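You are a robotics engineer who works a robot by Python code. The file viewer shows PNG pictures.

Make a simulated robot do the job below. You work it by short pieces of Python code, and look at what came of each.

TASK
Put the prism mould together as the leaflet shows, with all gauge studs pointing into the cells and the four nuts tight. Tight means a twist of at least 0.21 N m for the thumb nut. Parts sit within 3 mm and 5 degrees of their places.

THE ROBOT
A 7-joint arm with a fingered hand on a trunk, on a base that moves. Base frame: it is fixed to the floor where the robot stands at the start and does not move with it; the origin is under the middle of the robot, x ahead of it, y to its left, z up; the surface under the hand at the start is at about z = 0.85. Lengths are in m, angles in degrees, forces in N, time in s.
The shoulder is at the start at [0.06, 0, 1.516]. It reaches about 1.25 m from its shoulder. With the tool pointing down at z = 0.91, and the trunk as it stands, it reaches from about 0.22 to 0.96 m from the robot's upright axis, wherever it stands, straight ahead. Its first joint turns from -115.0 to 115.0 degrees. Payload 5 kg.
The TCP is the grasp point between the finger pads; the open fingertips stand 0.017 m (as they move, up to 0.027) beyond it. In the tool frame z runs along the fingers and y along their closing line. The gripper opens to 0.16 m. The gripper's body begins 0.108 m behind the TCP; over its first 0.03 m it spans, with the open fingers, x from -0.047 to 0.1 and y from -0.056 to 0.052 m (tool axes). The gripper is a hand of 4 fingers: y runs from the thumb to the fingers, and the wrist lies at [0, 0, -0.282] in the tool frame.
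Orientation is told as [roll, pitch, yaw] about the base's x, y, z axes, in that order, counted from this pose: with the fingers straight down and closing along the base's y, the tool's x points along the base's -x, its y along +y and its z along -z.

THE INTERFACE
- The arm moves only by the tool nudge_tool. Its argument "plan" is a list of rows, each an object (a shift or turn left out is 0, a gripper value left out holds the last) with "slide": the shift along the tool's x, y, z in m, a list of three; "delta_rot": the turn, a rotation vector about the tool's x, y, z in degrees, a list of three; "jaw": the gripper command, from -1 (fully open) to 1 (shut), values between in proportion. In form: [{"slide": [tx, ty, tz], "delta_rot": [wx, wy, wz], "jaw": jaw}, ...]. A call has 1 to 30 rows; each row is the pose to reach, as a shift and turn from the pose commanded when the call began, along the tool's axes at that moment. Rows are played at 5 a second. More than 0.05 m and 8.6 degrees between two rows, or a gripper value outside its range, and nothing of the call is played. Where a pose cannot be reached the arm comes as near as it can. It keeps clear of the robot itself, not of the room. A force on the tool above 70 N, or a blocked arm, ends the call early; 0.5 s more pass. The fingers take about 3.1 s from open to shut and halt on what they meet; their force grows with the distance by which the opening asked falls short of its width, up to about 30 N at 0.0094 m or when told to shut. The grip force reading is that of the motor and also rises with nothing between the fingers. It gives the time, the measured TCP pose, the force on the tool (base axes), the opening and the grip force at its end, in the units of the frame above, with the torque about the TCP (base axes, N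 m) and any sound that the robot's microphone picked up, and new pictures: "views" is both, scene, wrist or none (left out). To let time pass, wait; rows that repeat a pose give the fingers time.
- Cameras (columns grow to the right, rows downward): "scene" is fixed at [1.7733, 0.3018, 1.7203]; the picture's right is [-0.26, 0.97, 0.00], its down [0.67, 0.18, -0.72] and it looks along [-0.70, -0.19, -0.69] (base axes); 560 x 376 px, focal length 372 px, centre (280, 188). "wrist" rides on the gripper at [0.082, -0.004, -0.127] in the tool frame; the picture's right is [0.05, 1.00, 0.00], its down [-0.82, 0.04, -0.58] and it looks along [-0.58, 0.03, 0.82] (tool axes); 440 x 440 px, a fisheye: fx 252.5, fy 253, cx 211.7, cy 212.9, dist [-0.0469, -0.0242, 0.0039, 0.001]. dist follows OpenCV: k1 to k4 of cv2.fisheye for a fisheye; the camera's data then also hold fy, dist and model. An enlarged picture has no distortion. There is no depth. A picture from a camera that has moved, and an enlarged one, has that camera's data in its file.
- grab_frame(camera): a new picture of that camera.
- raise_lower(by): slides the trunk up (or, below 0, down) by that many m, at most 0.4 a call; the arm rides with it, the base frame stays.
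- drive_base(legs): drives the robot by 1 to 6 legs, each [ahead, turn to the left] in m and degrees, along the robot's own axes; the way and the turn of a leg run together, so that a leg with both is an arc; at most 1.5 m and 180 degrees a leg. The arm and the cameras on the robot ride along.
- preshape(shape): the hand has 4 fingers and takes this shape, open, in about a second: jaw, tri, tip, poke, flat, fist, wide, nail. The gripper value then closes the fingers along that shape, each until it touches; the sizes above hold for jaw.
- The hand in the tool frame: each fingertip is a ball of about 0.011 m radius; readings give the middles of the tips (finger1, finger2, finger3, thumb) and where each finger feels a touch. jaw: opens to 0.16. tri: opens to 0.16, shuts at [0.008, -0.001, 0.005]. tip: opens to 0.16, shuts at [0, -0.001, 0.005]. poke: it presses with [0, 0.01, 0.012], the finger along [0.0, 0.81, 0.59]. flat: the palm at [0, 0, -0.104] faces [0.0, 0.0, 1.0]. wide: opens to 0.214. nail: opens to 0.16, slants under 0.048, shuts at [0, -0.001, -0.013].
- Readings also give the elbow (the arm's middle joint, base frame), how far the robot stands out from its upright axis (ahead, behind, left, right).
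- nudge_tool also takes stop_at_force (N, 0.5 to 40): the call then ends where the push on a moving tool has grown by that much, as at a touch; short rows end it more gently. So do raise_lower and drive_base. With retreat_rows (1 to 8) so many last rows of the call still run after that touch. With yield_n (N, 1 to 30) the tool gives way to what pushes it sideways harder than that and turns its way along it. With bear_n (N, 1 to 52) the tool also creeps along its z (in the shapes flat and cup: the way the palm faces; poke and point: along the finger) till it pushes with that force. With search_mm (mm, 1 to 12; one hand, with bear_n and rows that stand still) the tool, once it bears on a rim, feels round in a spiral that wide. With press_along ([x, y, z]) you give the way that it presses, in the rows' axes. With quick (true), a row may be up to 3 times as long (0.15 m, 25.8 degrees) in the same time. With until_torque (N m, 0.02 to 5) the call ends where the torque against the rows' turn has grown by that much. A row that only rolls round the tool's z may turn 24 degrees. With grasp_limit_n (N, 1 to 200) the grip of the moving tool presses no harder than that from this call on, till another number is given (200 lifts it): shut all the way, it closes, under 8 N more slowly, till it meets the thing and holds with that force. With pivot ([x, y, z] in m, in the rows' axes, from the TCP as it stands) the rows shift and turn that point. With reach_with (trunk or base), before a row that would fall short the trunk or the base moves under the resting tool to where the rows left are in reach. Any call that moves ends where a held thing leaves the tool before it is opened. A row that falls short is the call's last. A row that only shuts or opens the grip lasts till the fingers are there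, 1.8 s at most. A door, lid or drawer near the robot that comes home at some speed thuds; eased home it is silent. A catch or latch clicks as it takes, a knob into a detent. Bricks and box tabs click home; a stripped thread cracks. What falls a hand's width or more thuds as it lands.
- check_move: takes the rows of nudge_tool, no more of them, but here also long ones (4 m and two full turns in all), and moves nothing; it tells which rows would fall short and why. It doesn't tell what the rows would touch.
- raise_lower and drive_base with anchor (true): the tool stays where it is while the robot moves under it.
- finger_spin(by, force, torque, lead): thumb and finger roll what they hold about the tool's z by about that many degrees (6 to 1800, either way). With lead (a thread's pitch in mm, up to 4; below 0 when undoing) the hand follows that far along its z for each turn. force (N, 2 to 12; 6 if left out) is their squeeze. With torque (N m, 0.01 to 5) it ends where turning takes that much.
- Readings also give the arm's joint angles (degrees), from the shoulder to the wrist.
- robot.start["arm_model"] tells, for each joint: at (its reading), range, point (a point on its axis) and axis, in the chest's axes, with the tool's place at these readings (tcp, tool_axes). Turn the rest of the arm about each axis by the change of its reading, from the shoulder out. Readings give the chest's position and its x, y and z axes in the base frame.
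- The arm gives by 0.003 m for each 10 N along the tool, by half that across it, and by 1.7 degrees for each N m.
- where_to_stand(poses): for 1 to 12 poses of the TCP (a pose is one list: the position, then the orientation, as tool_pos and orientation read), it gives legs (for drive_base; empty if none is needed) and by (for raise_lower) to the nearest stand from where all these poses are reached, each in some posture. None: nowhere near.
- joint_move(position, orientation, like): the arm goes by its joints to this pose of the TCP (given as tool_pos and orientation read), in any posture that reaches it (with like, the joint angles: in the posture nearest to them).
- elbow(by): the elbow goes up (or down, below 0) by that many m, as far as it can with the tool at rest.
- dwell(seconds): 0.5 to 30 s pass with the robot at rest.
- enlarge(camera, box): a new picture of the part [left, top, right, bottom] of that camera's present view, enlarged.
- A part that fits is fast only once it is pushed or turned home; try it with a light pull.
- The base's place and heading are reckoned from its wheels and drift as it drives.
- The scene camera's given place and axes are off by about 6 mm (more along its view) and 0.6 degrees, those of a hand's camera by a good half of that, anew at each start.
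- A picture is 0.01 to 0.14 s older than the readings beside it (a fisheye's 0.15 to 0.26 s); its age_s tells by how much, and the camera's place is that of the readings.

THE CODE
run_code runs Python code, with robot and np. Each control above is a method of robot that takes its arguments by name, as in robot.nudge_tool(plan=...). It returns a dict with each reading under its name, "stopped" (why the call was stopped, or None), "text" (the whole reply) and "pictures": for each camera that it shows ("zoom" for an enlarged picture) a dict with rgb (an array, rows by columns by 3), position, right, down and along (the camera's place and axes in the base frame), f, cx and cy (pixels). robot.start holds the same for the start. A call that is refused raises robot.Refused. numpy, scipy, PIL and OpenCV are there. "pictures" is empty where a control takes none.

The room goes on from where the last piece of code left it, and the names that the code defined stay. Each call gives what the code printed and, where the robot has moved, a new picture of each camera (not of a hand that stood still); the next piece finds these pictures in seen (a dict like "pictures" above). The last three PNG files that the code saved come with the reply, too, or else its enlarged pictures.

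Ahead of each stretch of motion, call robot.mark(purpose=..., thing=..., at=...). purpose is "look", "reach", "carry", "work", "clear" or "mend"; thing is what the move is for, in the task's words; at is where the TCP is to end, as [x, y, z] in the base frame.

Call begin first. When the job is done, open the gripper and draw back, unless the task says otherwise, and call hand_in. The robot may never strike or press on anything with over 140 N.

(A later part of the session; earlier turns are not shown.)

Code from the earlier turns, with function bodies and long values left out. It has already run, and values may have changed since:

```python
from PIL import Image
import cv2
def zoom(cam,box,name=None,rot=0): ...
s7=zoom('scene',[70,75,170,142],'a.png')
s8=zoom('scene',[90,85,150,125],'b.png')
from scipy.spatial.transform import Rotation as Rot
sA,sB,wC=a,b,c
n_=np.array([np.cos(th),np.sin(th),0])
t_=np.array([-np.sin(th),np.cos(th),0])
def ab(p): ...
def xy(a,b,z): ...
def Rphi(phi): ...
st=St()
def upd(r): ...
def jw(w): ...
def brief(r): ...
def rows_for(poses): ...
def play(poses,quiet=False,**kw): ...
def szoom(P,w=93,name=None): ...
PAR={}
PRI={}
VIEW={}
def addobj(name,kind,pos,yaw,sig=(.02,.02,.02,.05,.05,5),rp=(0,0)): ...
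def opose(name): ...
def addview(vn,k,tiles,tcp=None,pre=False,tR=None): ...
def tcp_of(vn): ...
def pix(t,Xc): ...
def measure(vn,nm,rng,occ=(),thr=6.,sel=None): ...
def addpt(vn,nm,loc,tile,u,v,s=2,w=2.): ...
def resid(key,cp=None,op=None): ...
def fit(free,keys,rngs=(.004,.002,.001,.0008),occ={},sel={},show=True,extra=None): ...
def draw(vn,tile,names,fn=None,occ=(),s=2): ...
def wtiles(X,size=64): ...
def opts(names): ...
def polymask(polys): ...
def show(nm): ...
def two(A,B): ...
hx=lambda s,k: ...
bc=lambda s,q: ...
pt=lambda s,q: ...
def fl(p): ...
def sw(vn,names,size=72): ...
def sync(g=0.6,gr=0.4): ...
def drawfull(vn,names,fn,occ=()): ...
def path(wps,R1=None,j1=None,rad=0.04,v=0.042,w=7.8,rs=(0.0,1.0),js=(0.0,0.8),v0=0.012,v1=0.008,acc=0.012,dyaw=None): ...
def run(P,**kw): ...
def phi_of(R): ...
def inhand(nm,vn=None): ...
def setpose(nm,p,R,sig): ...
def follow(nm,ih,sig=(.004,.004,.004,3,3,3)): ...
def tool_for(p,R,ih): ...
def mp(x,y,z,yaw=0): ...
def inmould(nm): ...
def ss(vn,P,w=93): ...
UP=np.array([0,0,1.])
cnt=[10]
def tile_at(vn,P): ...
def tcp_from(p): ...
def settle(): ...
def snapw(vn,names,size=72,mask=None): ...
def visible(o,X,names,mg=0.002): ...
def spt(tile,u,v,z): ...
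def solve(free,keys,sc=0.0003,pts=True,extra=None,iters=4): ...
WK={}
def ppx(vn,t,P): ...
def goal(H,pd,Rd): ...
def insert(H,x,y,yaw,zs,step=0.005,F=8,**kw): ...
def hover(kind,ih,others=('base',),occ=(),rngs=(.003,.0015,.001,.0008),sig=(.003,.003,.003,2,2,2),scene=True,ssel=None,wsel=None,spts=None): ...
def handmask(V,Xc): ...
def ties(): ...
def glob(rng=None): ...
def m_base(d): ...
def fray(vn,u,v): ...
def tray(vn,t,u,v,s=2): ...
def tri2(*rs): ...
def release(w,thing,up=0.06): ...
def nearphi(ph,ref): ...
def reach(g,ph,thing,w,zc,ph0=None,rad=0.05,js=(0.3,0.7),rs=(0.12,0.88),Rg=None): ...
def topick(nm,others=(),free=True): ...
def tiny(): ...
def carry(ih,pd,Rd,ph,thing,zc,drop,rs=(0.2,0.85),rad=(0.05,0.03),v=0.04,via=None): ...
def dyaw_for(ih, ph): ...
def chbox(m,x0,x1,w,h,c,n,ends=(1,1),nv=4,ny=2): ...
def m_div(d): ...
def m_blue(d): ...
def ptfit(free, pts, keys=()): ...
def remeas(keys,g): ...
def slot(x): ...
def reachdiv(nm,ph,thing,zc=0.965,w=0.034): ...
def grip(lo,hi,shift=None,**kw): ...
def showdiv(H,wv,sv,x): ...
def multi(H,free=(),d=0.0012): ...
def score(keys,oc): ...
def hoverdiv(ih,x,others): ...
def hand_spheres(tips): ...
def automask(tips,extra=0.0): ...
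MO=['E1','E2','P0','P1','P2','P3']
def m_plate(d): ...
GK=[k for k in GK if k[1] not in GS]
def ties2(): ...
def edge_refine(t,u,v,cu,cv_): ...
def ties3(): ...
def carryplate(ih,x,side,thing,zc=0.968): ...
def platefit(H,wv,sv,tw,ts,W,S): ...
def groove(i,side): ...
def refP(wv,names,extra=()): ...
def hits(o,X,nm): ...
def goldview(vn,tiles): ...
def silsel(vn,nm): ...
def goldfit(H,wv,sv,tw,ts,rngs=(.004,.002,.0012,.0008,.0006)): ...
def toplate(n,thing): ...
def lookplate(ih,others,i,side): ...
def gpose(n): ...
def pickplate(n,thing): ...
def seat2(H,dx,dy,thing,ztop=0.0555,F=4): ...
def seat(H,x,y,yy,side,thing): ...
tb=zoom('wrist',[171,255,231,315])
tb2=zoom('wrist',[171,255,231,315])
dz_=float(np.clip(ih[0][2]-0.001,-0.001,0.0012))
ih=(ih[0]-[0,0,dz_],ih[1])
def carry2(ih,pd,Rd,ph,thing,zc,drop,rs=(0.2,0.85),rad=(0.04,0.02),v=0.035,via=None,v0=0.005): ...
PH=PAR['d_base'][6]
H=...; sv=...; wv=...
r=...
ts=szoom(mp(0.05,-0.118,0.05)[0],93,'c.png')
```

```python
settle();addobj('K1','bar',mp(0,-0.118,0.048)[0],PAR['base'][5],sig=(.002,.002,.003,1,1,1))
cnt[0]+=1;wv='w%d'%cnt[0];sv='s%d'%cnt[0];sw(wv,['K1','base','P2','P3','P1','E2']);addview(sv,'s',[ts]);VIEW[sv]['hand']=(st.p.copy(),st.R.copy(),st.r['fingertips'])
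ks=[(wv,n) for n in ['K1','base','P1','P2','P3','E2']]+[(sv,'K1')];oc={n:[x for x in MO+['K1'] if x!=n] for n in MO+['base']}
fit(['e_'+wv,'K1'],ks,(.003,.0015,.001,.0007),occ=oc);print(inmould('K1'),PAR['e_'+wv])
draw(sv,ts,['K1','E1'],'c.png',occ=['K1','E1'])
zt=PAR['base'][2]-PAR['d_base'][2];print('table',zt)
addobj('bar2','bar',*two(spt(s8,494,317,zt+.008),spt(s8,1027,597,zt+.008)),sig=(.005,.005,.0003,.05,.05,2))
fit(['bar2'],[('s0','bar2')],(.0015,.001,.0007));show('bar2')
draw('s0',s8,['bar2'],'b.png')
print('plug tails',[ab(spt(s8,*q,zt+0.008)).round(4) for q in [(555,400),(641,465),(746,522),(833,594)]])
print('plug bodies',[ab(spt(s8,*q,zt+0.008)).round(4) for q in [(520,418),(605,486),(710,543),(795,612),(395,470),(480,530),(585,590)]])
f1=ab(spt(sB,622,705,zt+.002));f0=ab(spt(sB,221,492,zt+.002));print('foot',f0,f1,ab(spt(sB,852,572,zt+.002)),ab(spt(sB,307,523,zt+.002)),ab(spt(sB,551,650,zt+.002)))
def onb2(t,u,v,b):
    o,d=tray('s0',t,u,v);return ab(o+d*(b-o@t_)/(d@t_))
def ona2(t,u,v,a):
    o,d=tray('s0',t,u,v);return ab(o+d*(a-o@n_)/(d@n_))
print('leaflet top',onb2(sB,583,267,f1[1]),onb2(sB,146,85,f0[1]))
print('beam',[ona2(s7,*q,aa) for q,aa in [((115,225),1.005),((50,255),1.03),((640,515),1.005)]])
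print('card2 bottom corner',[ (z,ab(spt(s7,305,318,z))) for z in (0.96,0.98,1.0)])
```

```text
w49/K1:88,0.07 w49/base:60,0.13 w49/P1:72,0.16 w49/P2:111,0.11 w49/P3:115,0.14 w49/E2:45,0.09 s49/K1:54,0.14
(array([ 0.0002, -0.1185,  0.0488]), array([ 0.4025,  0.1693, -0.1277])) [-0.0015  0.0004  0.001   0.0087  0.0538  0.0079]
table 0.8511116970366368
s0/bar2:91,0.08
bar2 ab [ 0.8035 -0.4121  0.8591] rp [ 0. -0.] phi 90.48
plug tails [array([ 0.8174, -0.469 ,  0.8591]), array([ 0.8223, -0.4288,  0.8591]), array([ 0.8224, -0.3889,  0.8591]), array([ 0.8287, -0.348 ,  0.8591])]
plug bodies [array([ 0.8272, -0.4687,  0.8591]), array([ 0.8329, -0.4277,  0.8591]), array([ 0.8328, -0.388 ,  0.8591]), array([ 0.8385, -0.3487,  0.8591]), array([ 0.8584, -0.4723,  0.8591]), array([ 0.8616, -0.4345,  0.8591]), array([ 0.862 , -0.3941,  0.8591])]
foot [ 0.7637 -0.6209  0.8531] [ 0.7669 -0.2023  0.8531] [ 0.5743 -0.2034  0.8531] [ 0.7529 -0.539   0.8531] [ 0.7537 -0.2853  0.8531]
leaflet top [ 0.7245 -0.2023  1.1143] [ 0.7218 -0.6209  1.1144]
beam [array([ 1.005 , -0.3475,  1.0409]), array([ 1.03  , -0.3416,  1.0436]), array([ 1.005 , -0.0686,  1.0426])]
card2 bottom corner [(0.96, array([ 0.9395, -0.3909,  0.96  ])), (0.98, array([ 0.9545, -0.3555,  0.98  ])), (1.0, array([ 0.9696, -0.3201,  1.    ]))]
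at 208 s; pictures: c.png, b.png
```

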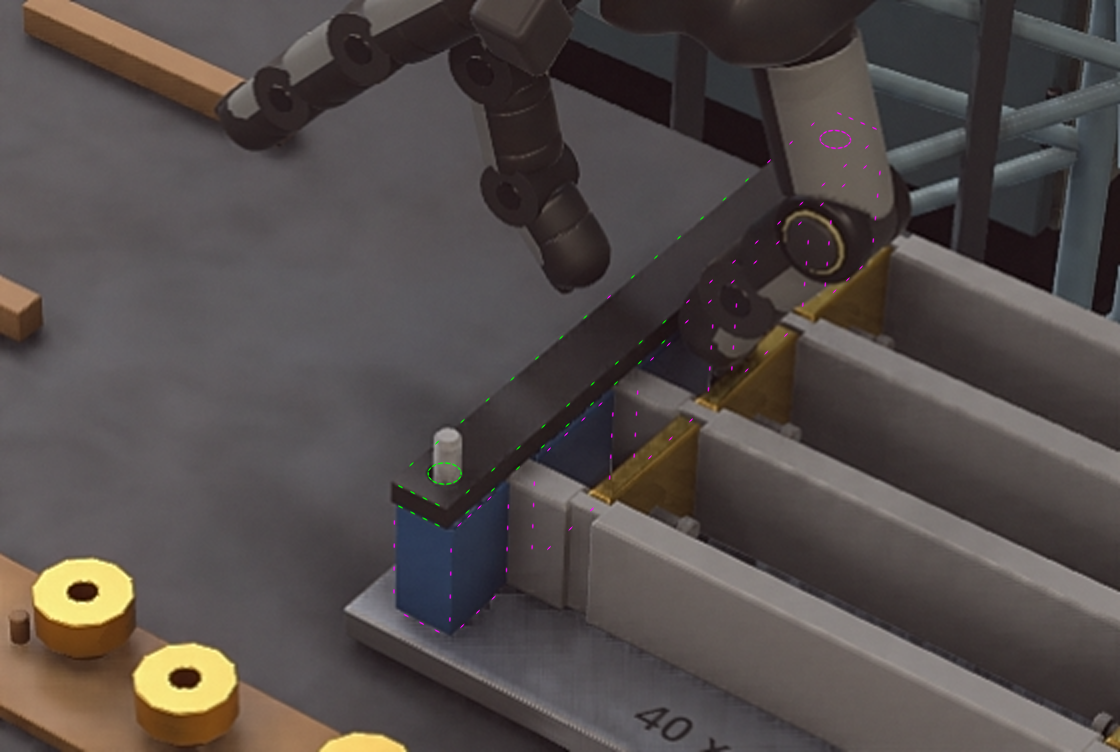

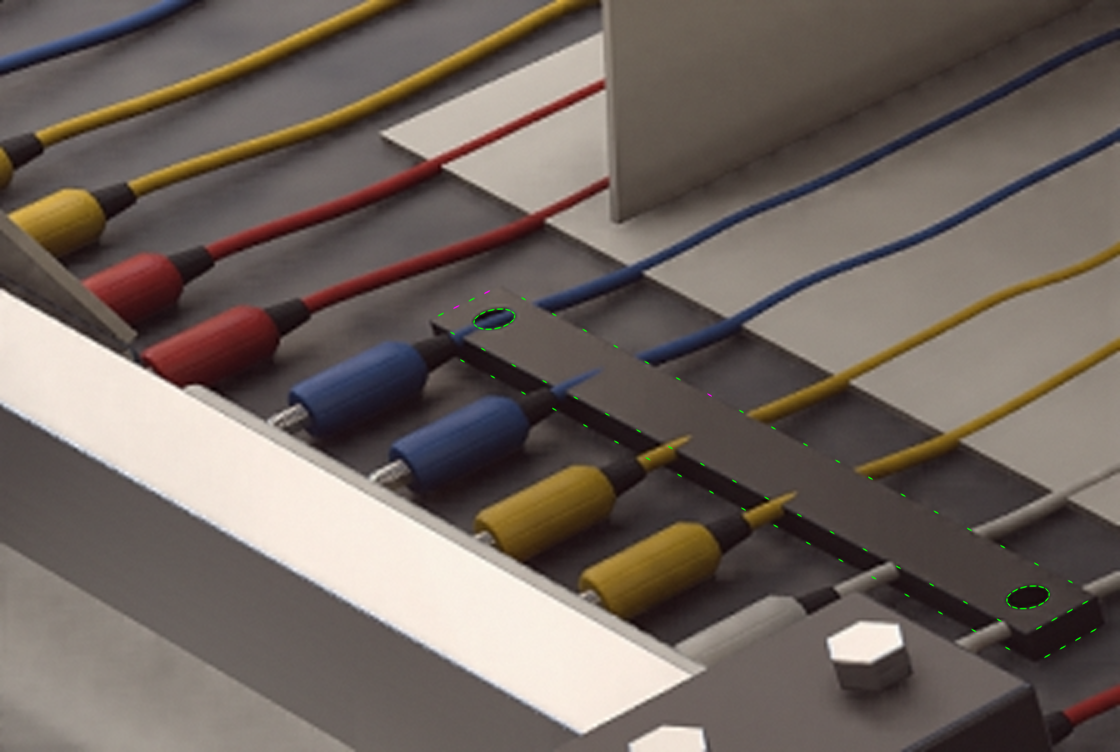

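```python
AM=robot.start['arm_model']
def fk(q,chest_p,chest_R):
    pts=[np.array(p) for p in AM['point']]+[np.array(AM['tcp'])];ax=[np.array(a) for a in AM['axis']]
    for i in range(7):
        Rr=Rot.from_rotvec(ax[i]/np.linalg.norm(ax[i])*np.radians(q[i]-AM['at'][i])).as_matrix()
        for j in range(i+1,8): pts[j]=pts[i]+Rr@(pts[j]-pts[i])
        for j in range(i+1,7): ax[j]=Rr@ax[j]
    return [chest_p+chest_R@p for p in pts],[chest_R@a for a in ax]
def arm():
    r=st.r;return fk(r['joint angles'],np.array(r['chest position']),np.array(r['chest axes']).T)
pts,ax=arm();print(pts[7]-st.p,ab(pts[5]),ab(ax[5]),ab(pts[3]))
Wc=st.p-st.R[:,2]*0.282
t=szoom(Wc+UP*0.0,140);im=cv2.resize(t['rgb'],None,fx=2,fy=2,interpolation=cv2.INTER_CUBIC)
e1=np.cross(ax[5],UP)
for off in (-0.05,0.05):
    for a in np.linspace(0,2*np.pi,40):
        u=ppx('s0',t,Wc+ax[5]*off+0.05*(np.cos(a)*e1+np.sin(a)*UP));cv2.circle(im,tuple(int(x) for x in u),2,(0,255,0) if off>0 else (255,0,255),-1)
for s_ in (-0.07,-0.06,-0.05,0,0.05,0.06,0.07):
    u=ppx('s0',t,Wc+ax[5]*s_);cv2.circle(im,tuple(int(x) for x in u),3,(255,255,0),-1)
fa=(pts[3]-Wc)/np.linalg.norm(pts[3]-Wc)
for s_ in (0.05,0.1,0.15):
    for q_ in (-0.05,0,0.05):
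        u=ppx('s0',t,Wc+fa*s_+np.cross(ax[5],fa)*q_);cv2.circle(im,tuple(int(x) for x in u),3,(0,255,255),-1)
Image.fromarray(im).save('a.png')
```

```text
[-0.0007 -0.0009  0.0019] [0.6308 0.4084 1.2032] [ 0.5819  0.8119 -0.0468] [0.8082 0.2669 1.6066]
at 208 s; pictures: a.png
```

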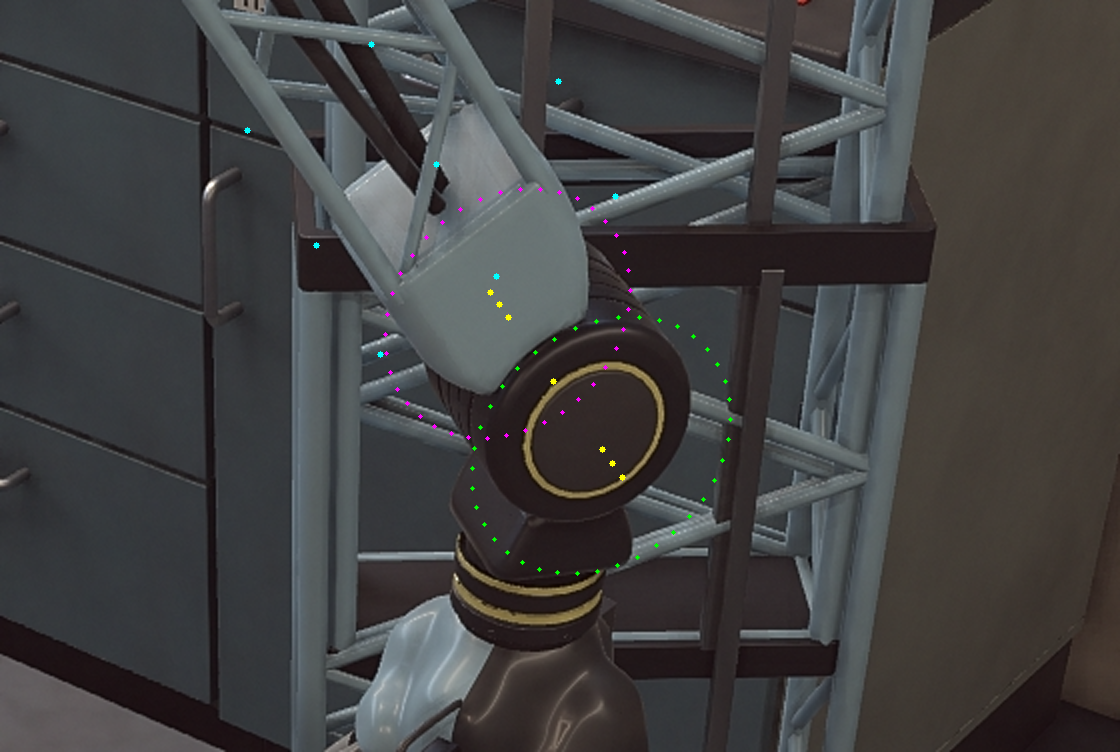

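```python
robot.mark(purpose='reach',thing='second clamp bar',at=fl(opose('bar2')[0]))
q1=xy(0.655,0.34,0.985)
r=run(path([np.r_[st.cp[:2],0.975],q1],Rphi(-175),None,rad=0.04,v0=0.008,rs=(0.3,1)));st.phi=-175
r=robot.preshape(shape='nail');upd(r);brief(r);print(r['fingertips']);st.jaw=-1.0;settle();sync(0.5,0.3)
q2=xy(0.818,-0.385,1.04)
P=path([xy(0.80,0.05,1.07),xy(0.82,-0.15,1.06),q2],Rphi(-89.5),jw(0.031),rad=0.08,dyaw=85.5,rs=(0.0,0.55),js=(0,0.05),v=0.04,v1=0.006)
P=P+[P[-1]];print(len(P));cm=robot.check_move(plan=rows_for(P))['text'];print(cm)
if cm.startswith('every'):
    r=run(P,);st.phi=-89.5;settle();sync(0.5,0.3);print(r['fingertips'],ab(r['elbow']))
ts=szoom(st.p+UP*0.04,130,'a.png')
```

```text
t=209.9 ab [0.6557 0.3395 0.985 ] rp [-0.2, 0.1] phi 185.1 F [0.7, -0.3, -0.4] M [-0.03, -0.01, -0.03] open 0.028 gf 0.1 q [46.8, 70.2, 18.6, 133.7, 38.7, -28.6, 48.6]  
    joints allow a turn about the tool's z of: [180.0, -360.0]
t=210.8 ab [0.6558 0.3392 0.9848] rp [-0.1, 0.2] phi 185.1 F [-0.4, 0.0, -0.2] M [0.02, 0.04, 0.02] open 0.16 gf 0.0 q [46.7, 70.2, 18.6, 133.7, 38.8, -28.7, 48.6]  
[[0.0301, 0.1239, -0.0148], [-0.0002, 0.0888, 0.0065], [-0.0298, 0.1245, -0.0145], [-0.0002, -0.0886, 0.0067]]
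24
every row is in reach
fingertips at the last pose, as now bent (base frame): [[0.733, -0.688, 1.056], [0.689, -0.703, 1.034], [0.711, -0.744, 1.056], [0.524, -0.636, 1.034]]
t=216.0 ab [ 0.8162 -0.3854  1.041 ] rp [-0.1, 0.1] phi -89.7 F [-1.1, -0.2, -0.4] M [-0.02, 0.05, -0.01] open 0.0317 gf 0.0 q [97.6, 74.8, 12.5, 66.8, -18.7, 40.4, -41.0]  
    joints allow a turn about the tool's z of: [250.0, -110.0]
[[0.0295, 0.1234, -0.0133], [-0.0001, 0.0253, -0.0123], [-0.0308, 0.1222, -0.0129], [-0.0005, -0.0289, -0.0143]] [ 0.5768 -0.1596  1.6479]
at 216 s; pictures: scene, wrist, a.png
```

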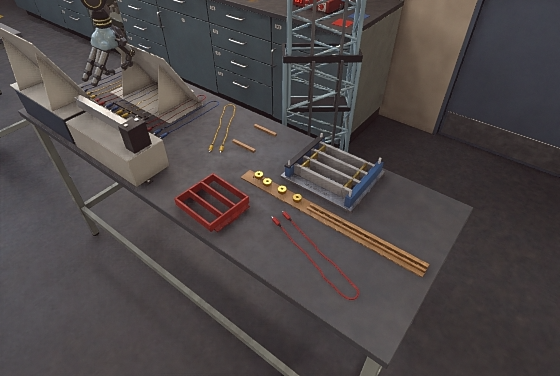

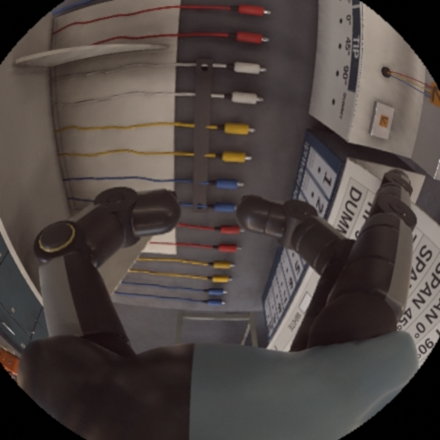

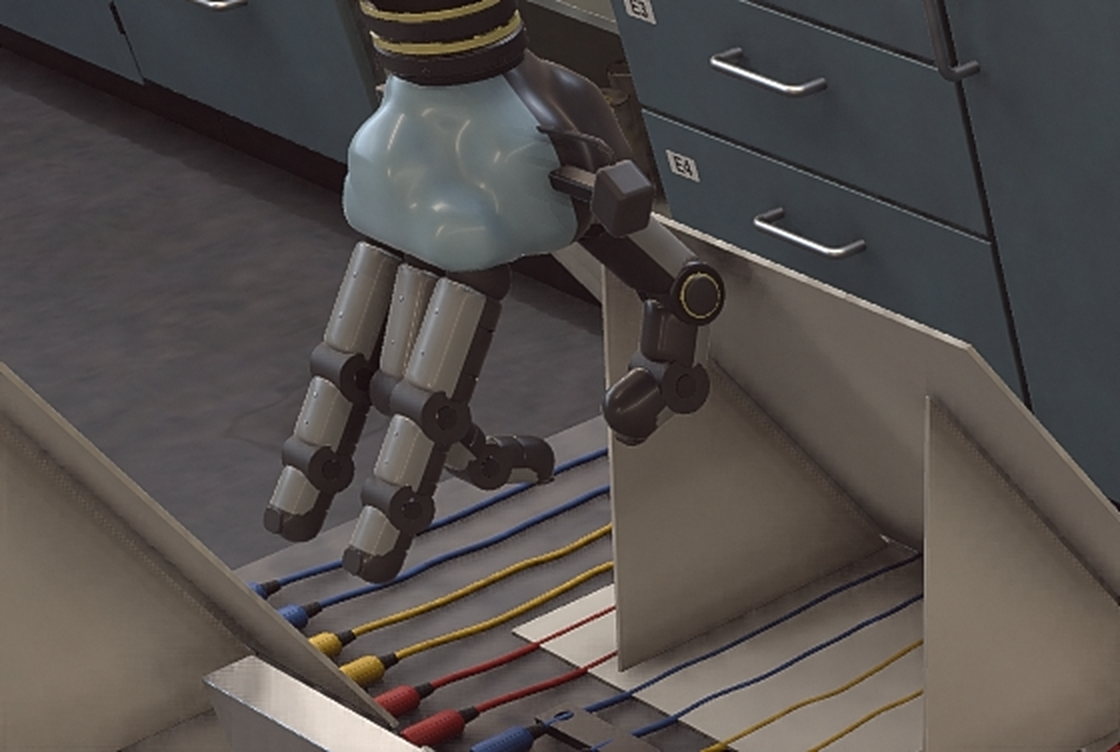

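```python
cnt[0]+=1;wv='w%d'%cnt[0];sw(wv,['bar2']);PRI['e_'+wv][1][:]=[.002,.002,.002,.2,.2,.3]
tw=zoom('wrist',[165,50,275,220]);VIEW[wv]['tiles'].append(tw)
fit(['e_'+wv,'bar2'],[(wv,'bar2'),('s0','bar2')],(.003,.0015,.001,.0007));show('bar2');print(PAR['e_'+wv])
draw(wv,tw,['bar2'],'a.png');tb=zoom('wrist',[270,90,380,210],'b.png');tc=zoom('wrist',[100,160,320,260],'c.png')
```

```text
w50/bar2:91,0.12 s0/bar2:91,0.08
bar2 ab [ 0.8035 -0.412   0.8591] rp [ 0. -0.] phi 90.48
[-0.0015  0.0003  0.0006  0.0517 -0.0093 -0.0282]
at 216 s; pictures: a.png, b.png, c.png
```

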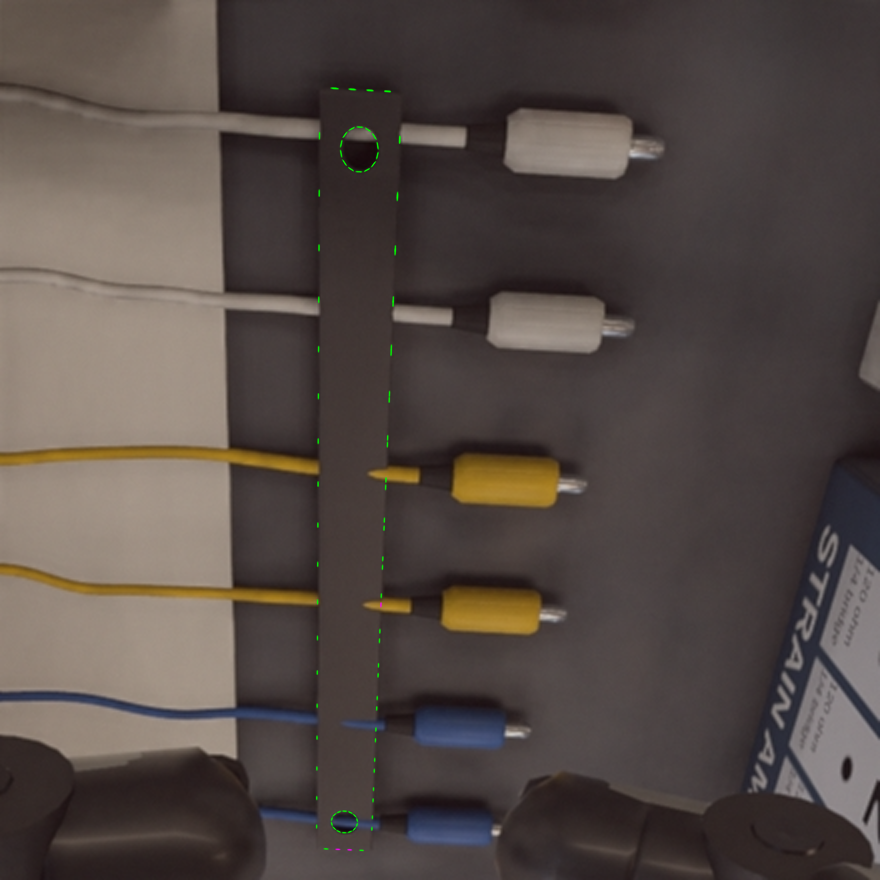

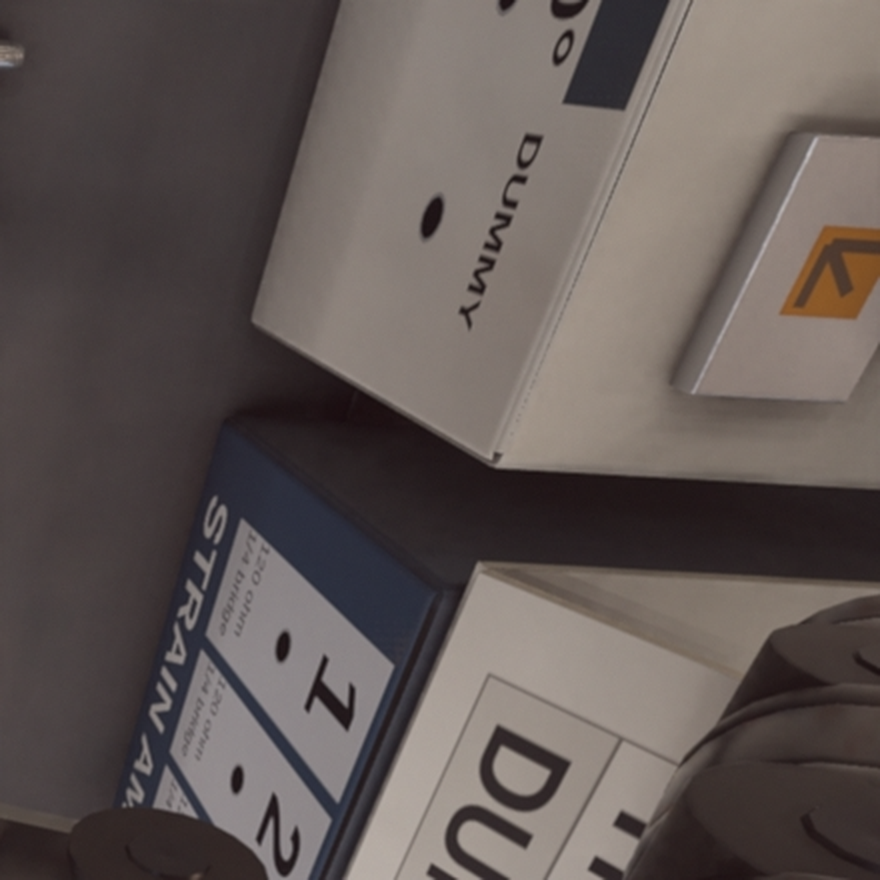

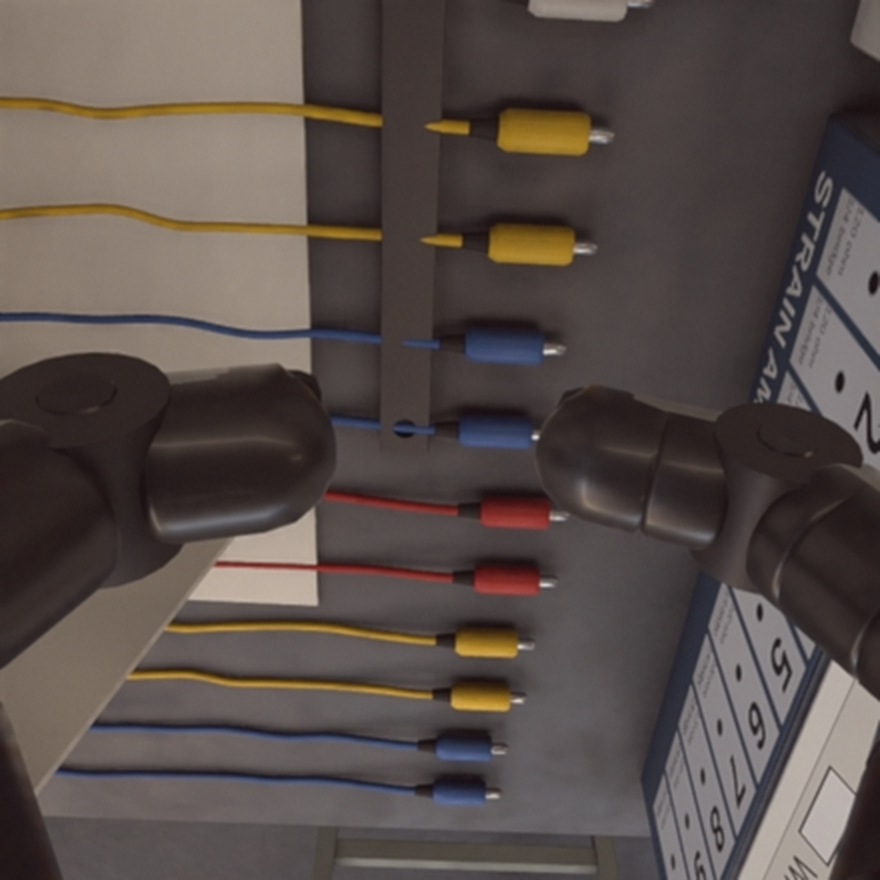

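```python
def wpt(vn,t,u,v,z):
    o,d=tray(vn,t,u,v);return ab(o+d*(z-o[2])/d[2])
print('cream bottom',wpt(wv,tb,253,322,zt),'blue bottom',wpt(wv,tb,225,422,zt),wpt(wv,tb,117,805,zt),wpt(wv,tc,645,778,zt))
def wa(vn,t,u,v,a):
    o,d=tray(vn,t,u,v);return ab(o+d*(a-o@n_)/(d@n_))
A0=wpt(wv,tb,225,422,zt)[0]
print('blue top',wa(wv,tb,435,592,A0),'cream top',wa(wv,tb,494,462,A0))
X,e=tri2(tray(wv,tb,482,565),tray('s0',s7,305,318));print('card2 corner',ab(X),e)
print('plug1',[wpt(wv,tw,*q,zt+.008).round(4) for q in [(455,453),(455,504),(558,508),(587,486),(420,477)]])
print('plug2',[wpt(wv,tw,*q,zt+.008).round(4) for q in [(445,586),(445,631),(540,589),(412,606)]])
print('foot edge',wpt(wv,tw,230,520,zt+.002))
tp_,tR_=tcp_of(wv);addview('sN','s',[ts])
for nm,a,b in [('th dist',(76,396),(685,385)),('f dist',(788,435),(490,466))]:
    X,e=tri2(tray(wv,tc,*a),tray('sN',ts,*b));print(nm,tR_.T@(X-tp_),e)
X,e=tri2(fray(wv,56,239),tray('sN',ts,702,293));print('th mid',tR_.T@(X-tp_),e)
tf=szoom(st.p+UP*0.01+n_*0.03,60,'a.png')
```

```text
cream bottom [ 0.9457 -0.3582  0.8511] blue bottom [ 0.9458 -0.3817  0.8511] [ 0.9464 -0.4958  0.8511] [ 0.9484 -0.75    0.8511]
blue top [ 0.9458 -0.3814  0.9623] cream top [ 0.9458 -0.3579  0.9636]
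card2 corner [ 0.947  -0.3733  0.97  ] 3.6423953855785895e-05
plug1 [array([ 0.8328, -0.3832,  0.8591]), array([ 0.834 , -0.3977,  0.8591]), array([ 0.8645, -0.3972,  0.8591]), array([ 0.872 , -0.3904,  0.8591]), array([ 0.8232, -0.3905,  0.8591])]
plug2 [array([ 0.8331, -0.423 ,  0.8591]), array([ 0.8344, -0.4377,  0.8591]), array([ 0.8625, -0.4223,  0.8591]), array([ 0.8234, -0.43  ,  0.8591])]
foot edge [ 0.7667 -0.4081  0.8531]
th dist [ 0.0132 -0.0511 -0.021 ] 9.007768298019104e-05
f dist [ 0.012   0.0509 -0.0214] 6.40350293953407e-05
th mid [ 0.0123 -0.0728 -0.0564] 0.0004451167130154995
at 216 s; pictures: a.png
```

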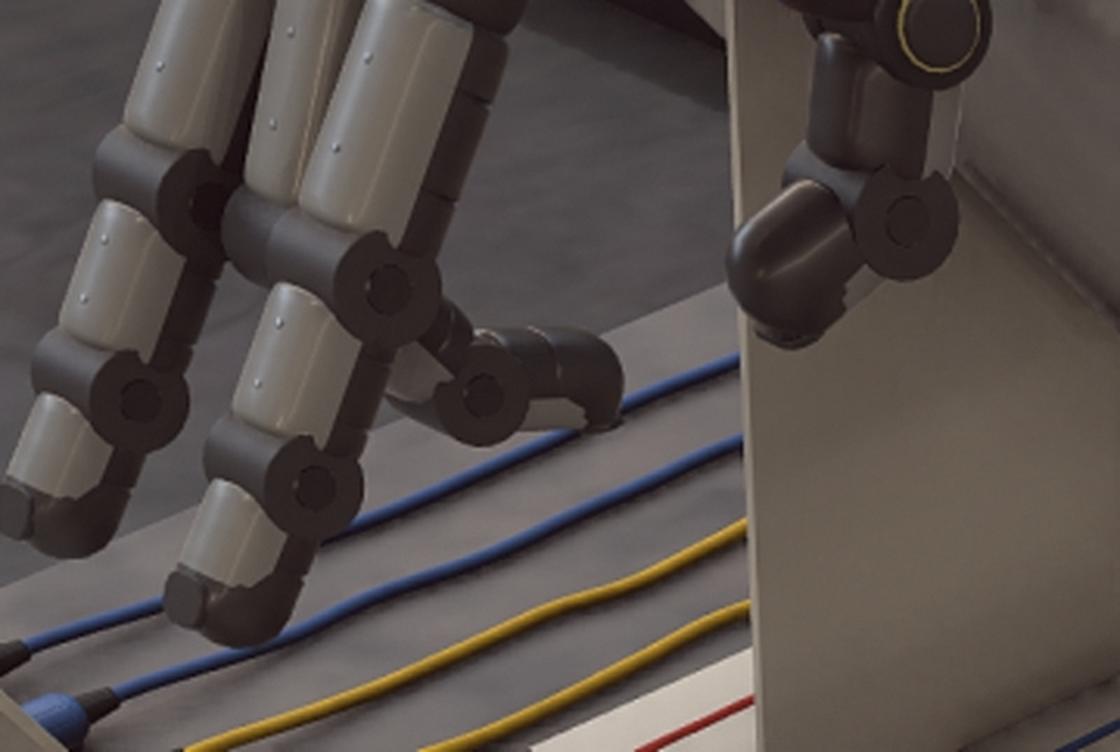

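```python
e=PAR['e_'+wv][:3];g=xy(0.8040,-0.4105,zt+0.005)-e*[1,1,0];Rg=Rphi(-89.5)
P=path([np.r_[g[:2],0.985],g+UP*0.03],Rg,None,rad=0.02,v=0.025,v0=0.008,v1=0.008,acc=0.006)
r=play(P+[P[-1]],stop_at_force=None) if False else play(P+[P[-1]])
settle();sync(0.5,0.3);print(ab(st.p),ab(g))
cnt[0]+=1;wv='w%d'%cnt[0];sw(wv,['bar2']);PRI['e_'+wv][1][:]=[.002,.002,.003,.2,.2,.3]
tw=zoom('wrist',[130,110,310,250]);VIEW[wv]['tiles'].append(tw)
fit(['e_'+wv],[(wv,'bar2')],(.003,.0015,.001,.0007));print(PAR['e_'+wv],inhand('bar2',wv)[0]);draw(wv,tw,['bar2'],'a.png')
ts=szoom(st.p+UP*0.2-n_*0.03,110,'b.png')
```

```text
t=218.2 ab [ 0.8059 -0.4123  0.8862] rp [-0.1, 0.1] phi -89.7 F [0.1, 0.0, 1.4] M [-0.03, -0.01, 0.03] open 0.0317 gf 0.1 q [98.0, 92.0, 12.9, 48.4, -19.7, 41.3, -44.5]  
    joints allow a turn about the tool's z of: [250.0, -90.0]
[ 0.8048 -0.4108  0.8864] [ 0.8055 -0.4102  0.8561]
w51/bar2:68,0.15
[-0.002   0.0014 -0.0004  0.056  -0.0127  0.0806] [-0.0018  0.0011  0.0269]
at 218 s; pictures: scene, wrist, a.png, b.png
```

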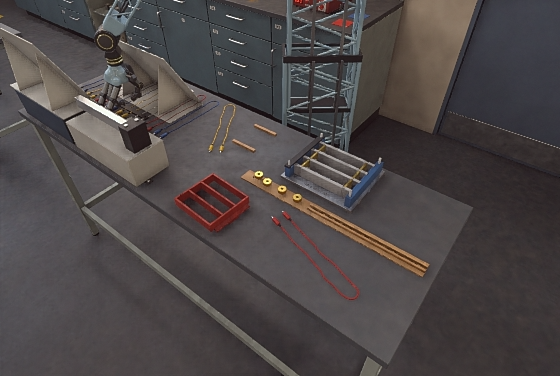

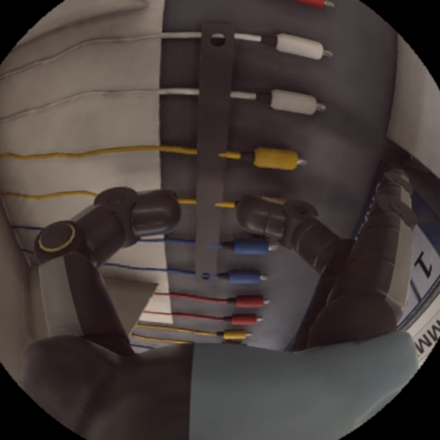

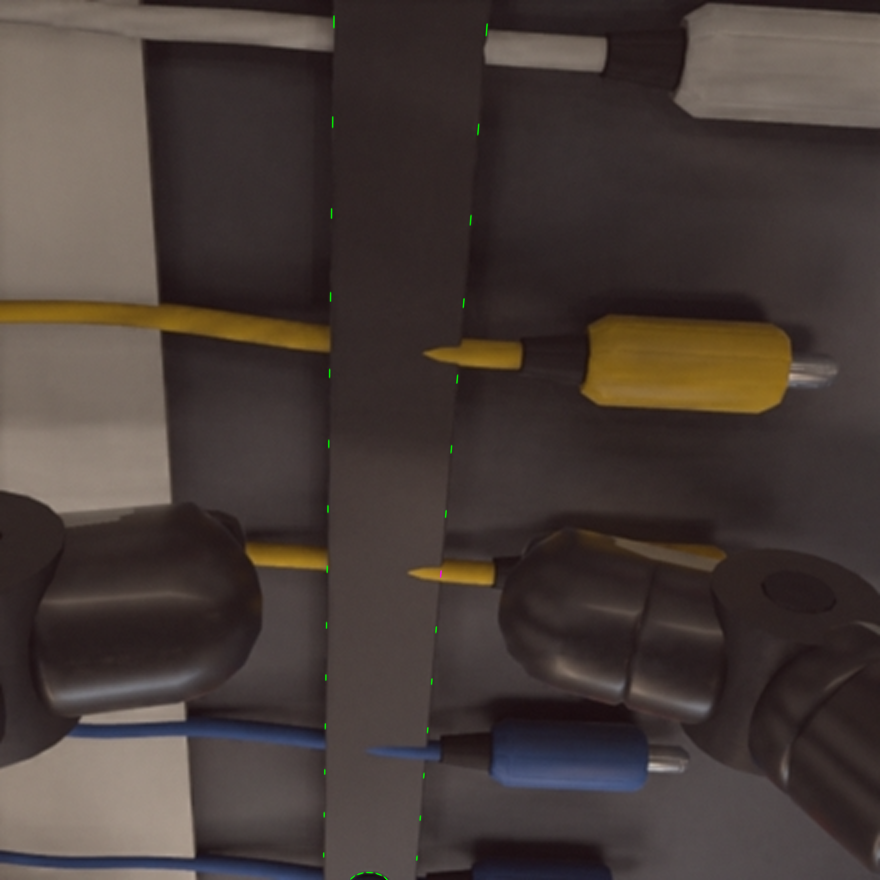

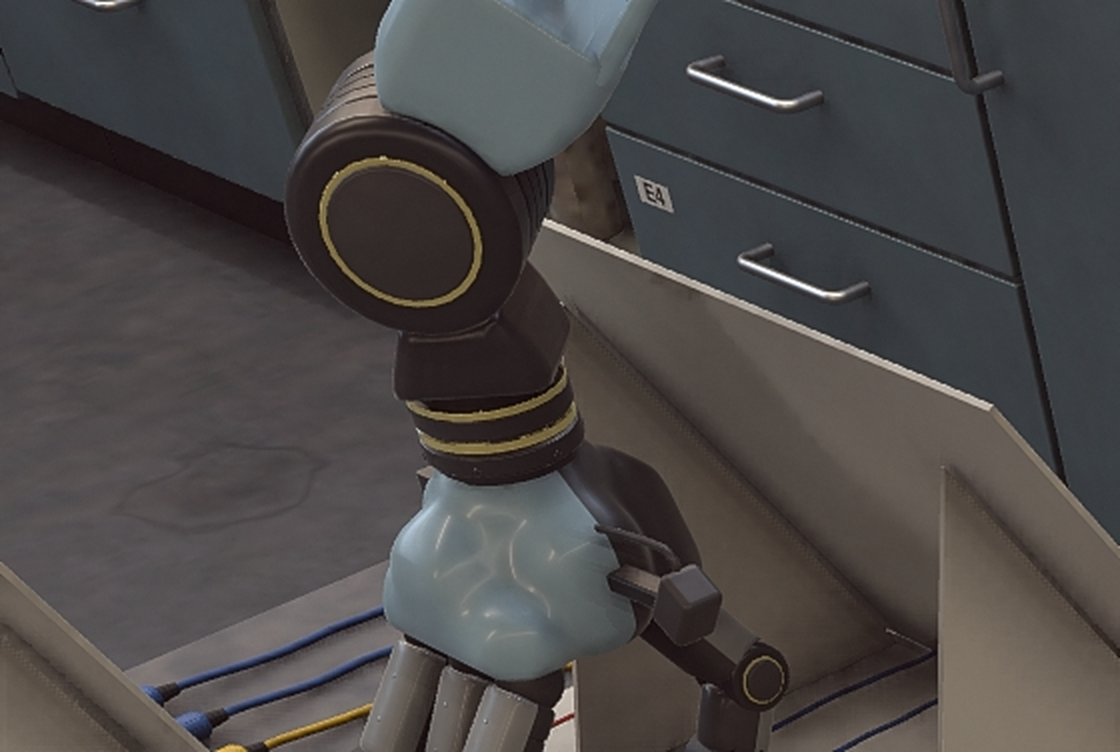

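```python
q=st.cp+n_*0.0013;z0=st.cp[2]
P=[(np.r_[q[:2],z],st.cR,None) for z in np.r_[np.linspace(z0,zt+0.004,7)[1:],zt+0.002,zt,zt-0.002,zt-0.003]]
r=play(P,stop_at_force=3);settle();print(ab(st.p),r['fingertips'])
tw=zoom('wrist',[130,110,310,250],'a.png')
```

```text
t=221.1 ab [ 0.8079 -0.4107  0.8485] rp [-0.2, 0.0] phi -89.7 F [0.1, 0.5, 1.4] M [0.0, 0.07, -0.01] open 0.0321 gf 0.1 q [97.3, 97.4, 13.1, 41.2, -19.3, 42.9, -45.7] STOP stopped in row 10: the force on the tool changed by as much as was asked; the commanded pose now lies on the row's line, as far along as the tool got
    touch: [-, -, -, [0.0001, -0.0386, -0.0034]]
    joints allow a turn about the tool's z of: [240.0, -130.0]
    stopped in row 10: the force on the tool changed by as much as was asked; the commanded pose now lies on the row's line, as far along as the tool got
[ 0.8069 -0.4116  0.8494] [[0.0295, 0.1234, -0.0133], [-0.0001, 0.0253, -0.0123], [-0.0308, 0.1222, -0.0129], [0.0001, -0.0281, -0.0136]]
at 221 s; pictures: scene, wrist, a.png
```

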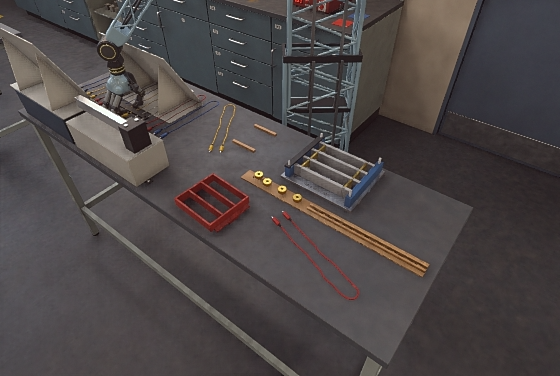

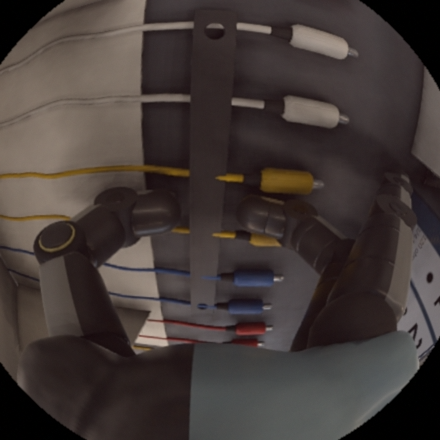

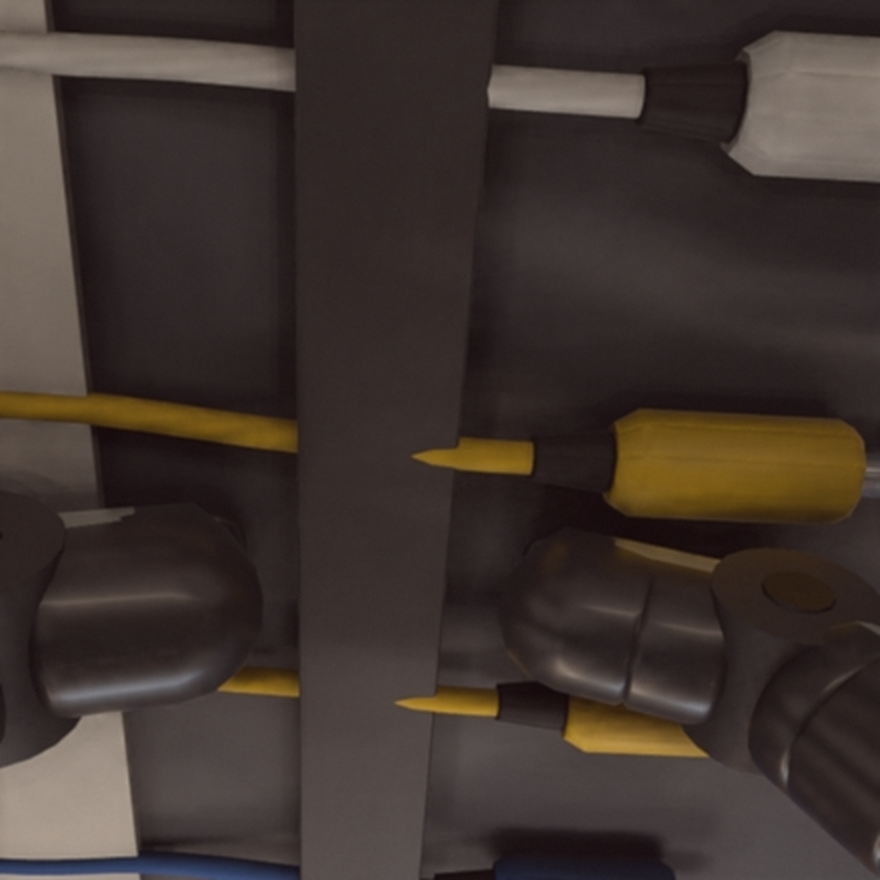

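```python
r=play([(st.cp,st.cR,1.0)]*4,grasp_limit_n=10,bear_n=3);print(r['fingertips']);settle();print(ab(st.p))
tw=zoom('wrist',[130,110,310,250],'a.png')
```

```text
t=223.2 ab [ 0.8088 -0.4114  0.8499] rp [0.7, -0.1] phi -89.7 F [0.5, -0.4, 4.4] M [-0.12, -0.32, -0.01] open 0.0136 gf 4.9 q [97.6, 96.9, 13.3, 42.2, -19.2, 42.0, -45.9]  
    mean force: [1.28, 0.41, 5.34]
    touch: [[0.0299, 0.1152, 0.0024], [-0.001, 0.008, -0.0058], [-0.0299, 0.115, 0.0027], [0.0014, -0.012, -0.007]]
    joints allow a turn about the tool's z of: [240.0, -130.0]
[[0.0293, 0.1151, -0.0074], [0.0006, 0.0146, -0.0134], [-0.0301, 0.1146, -0.0075], [-0.0001, -0.0212, -0.0145]]
[ 0.8072 -0.4109  0.8507]
at 223 s; pictures: scene, wrist, a.png
```

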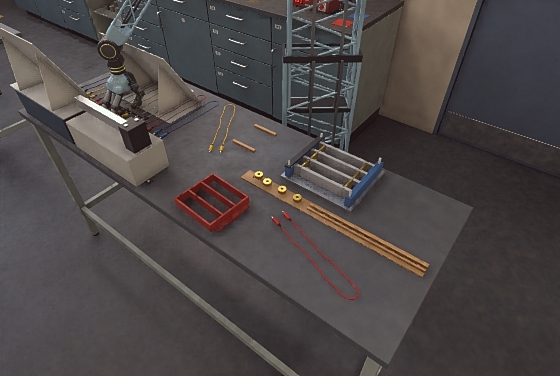

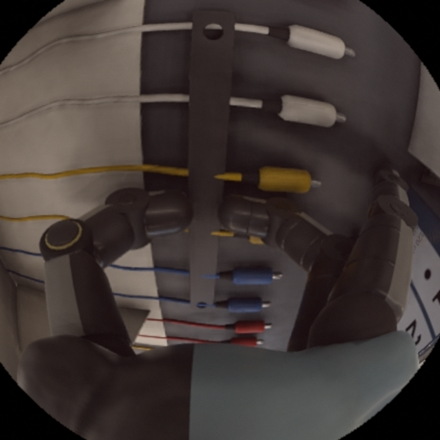

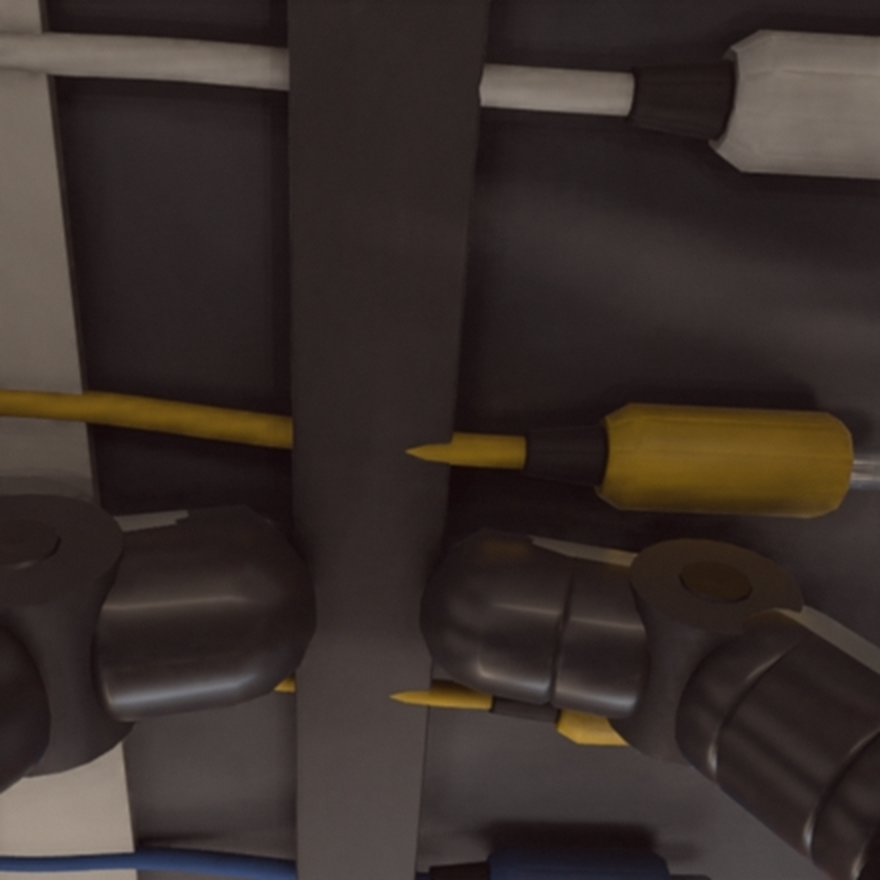

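```python
robot.mark(purpose='carry',thing='second clamp bar',at=fl(mp(0,0.118,0.056)[0]))
q=st.cp.copy();R_=Rphi(-89.7)
r=play([(q+UP*0.004,st.cR,None),(q+UP*0.010,st.cR,None),(q+UP*0.012,st.cR,None),(q+UP*0.012,st.cR,None),(q+UP*0.012,st.cR,None)]);print(r['fingertips']);settle();print(ab(st.p))
tw=zoom('wrist',[130,110,310,250],'a.png');ts=szoom(opose('bar2')[0],70,'b.png')
```

```text
t=224.4 ab [ 0.806  -0.4107  0.8598] rp [0.0, 0.1] phi -89.7 F [0.9, -0.7, -0.7] M [0.02, -0.01, 0.01] open 0.0 gf 0.0 q [97.5, 95.9, 12.9, 43.3, -19.2, 42.3, -45.5] STOP stopped in row 4: the held thing left the tool; the commanded pose is now the measured one
    joints allow a turn about the tool's z of: [240.0, -120.0]
    stopped in row 4: the held thing left the tool; the commanded pose is now the measured one
[[0.0298, 0.1225, -0.0145], [0.0003, 0.0066, -0.0108], [-0.0295, 0.123, -0.0143], [0.0001, -0.0135, -0.0147]]
[ 0.806  -0.4111  0.8585]
at 224 s; pictures: scene, wrist, a.png, b.png
```

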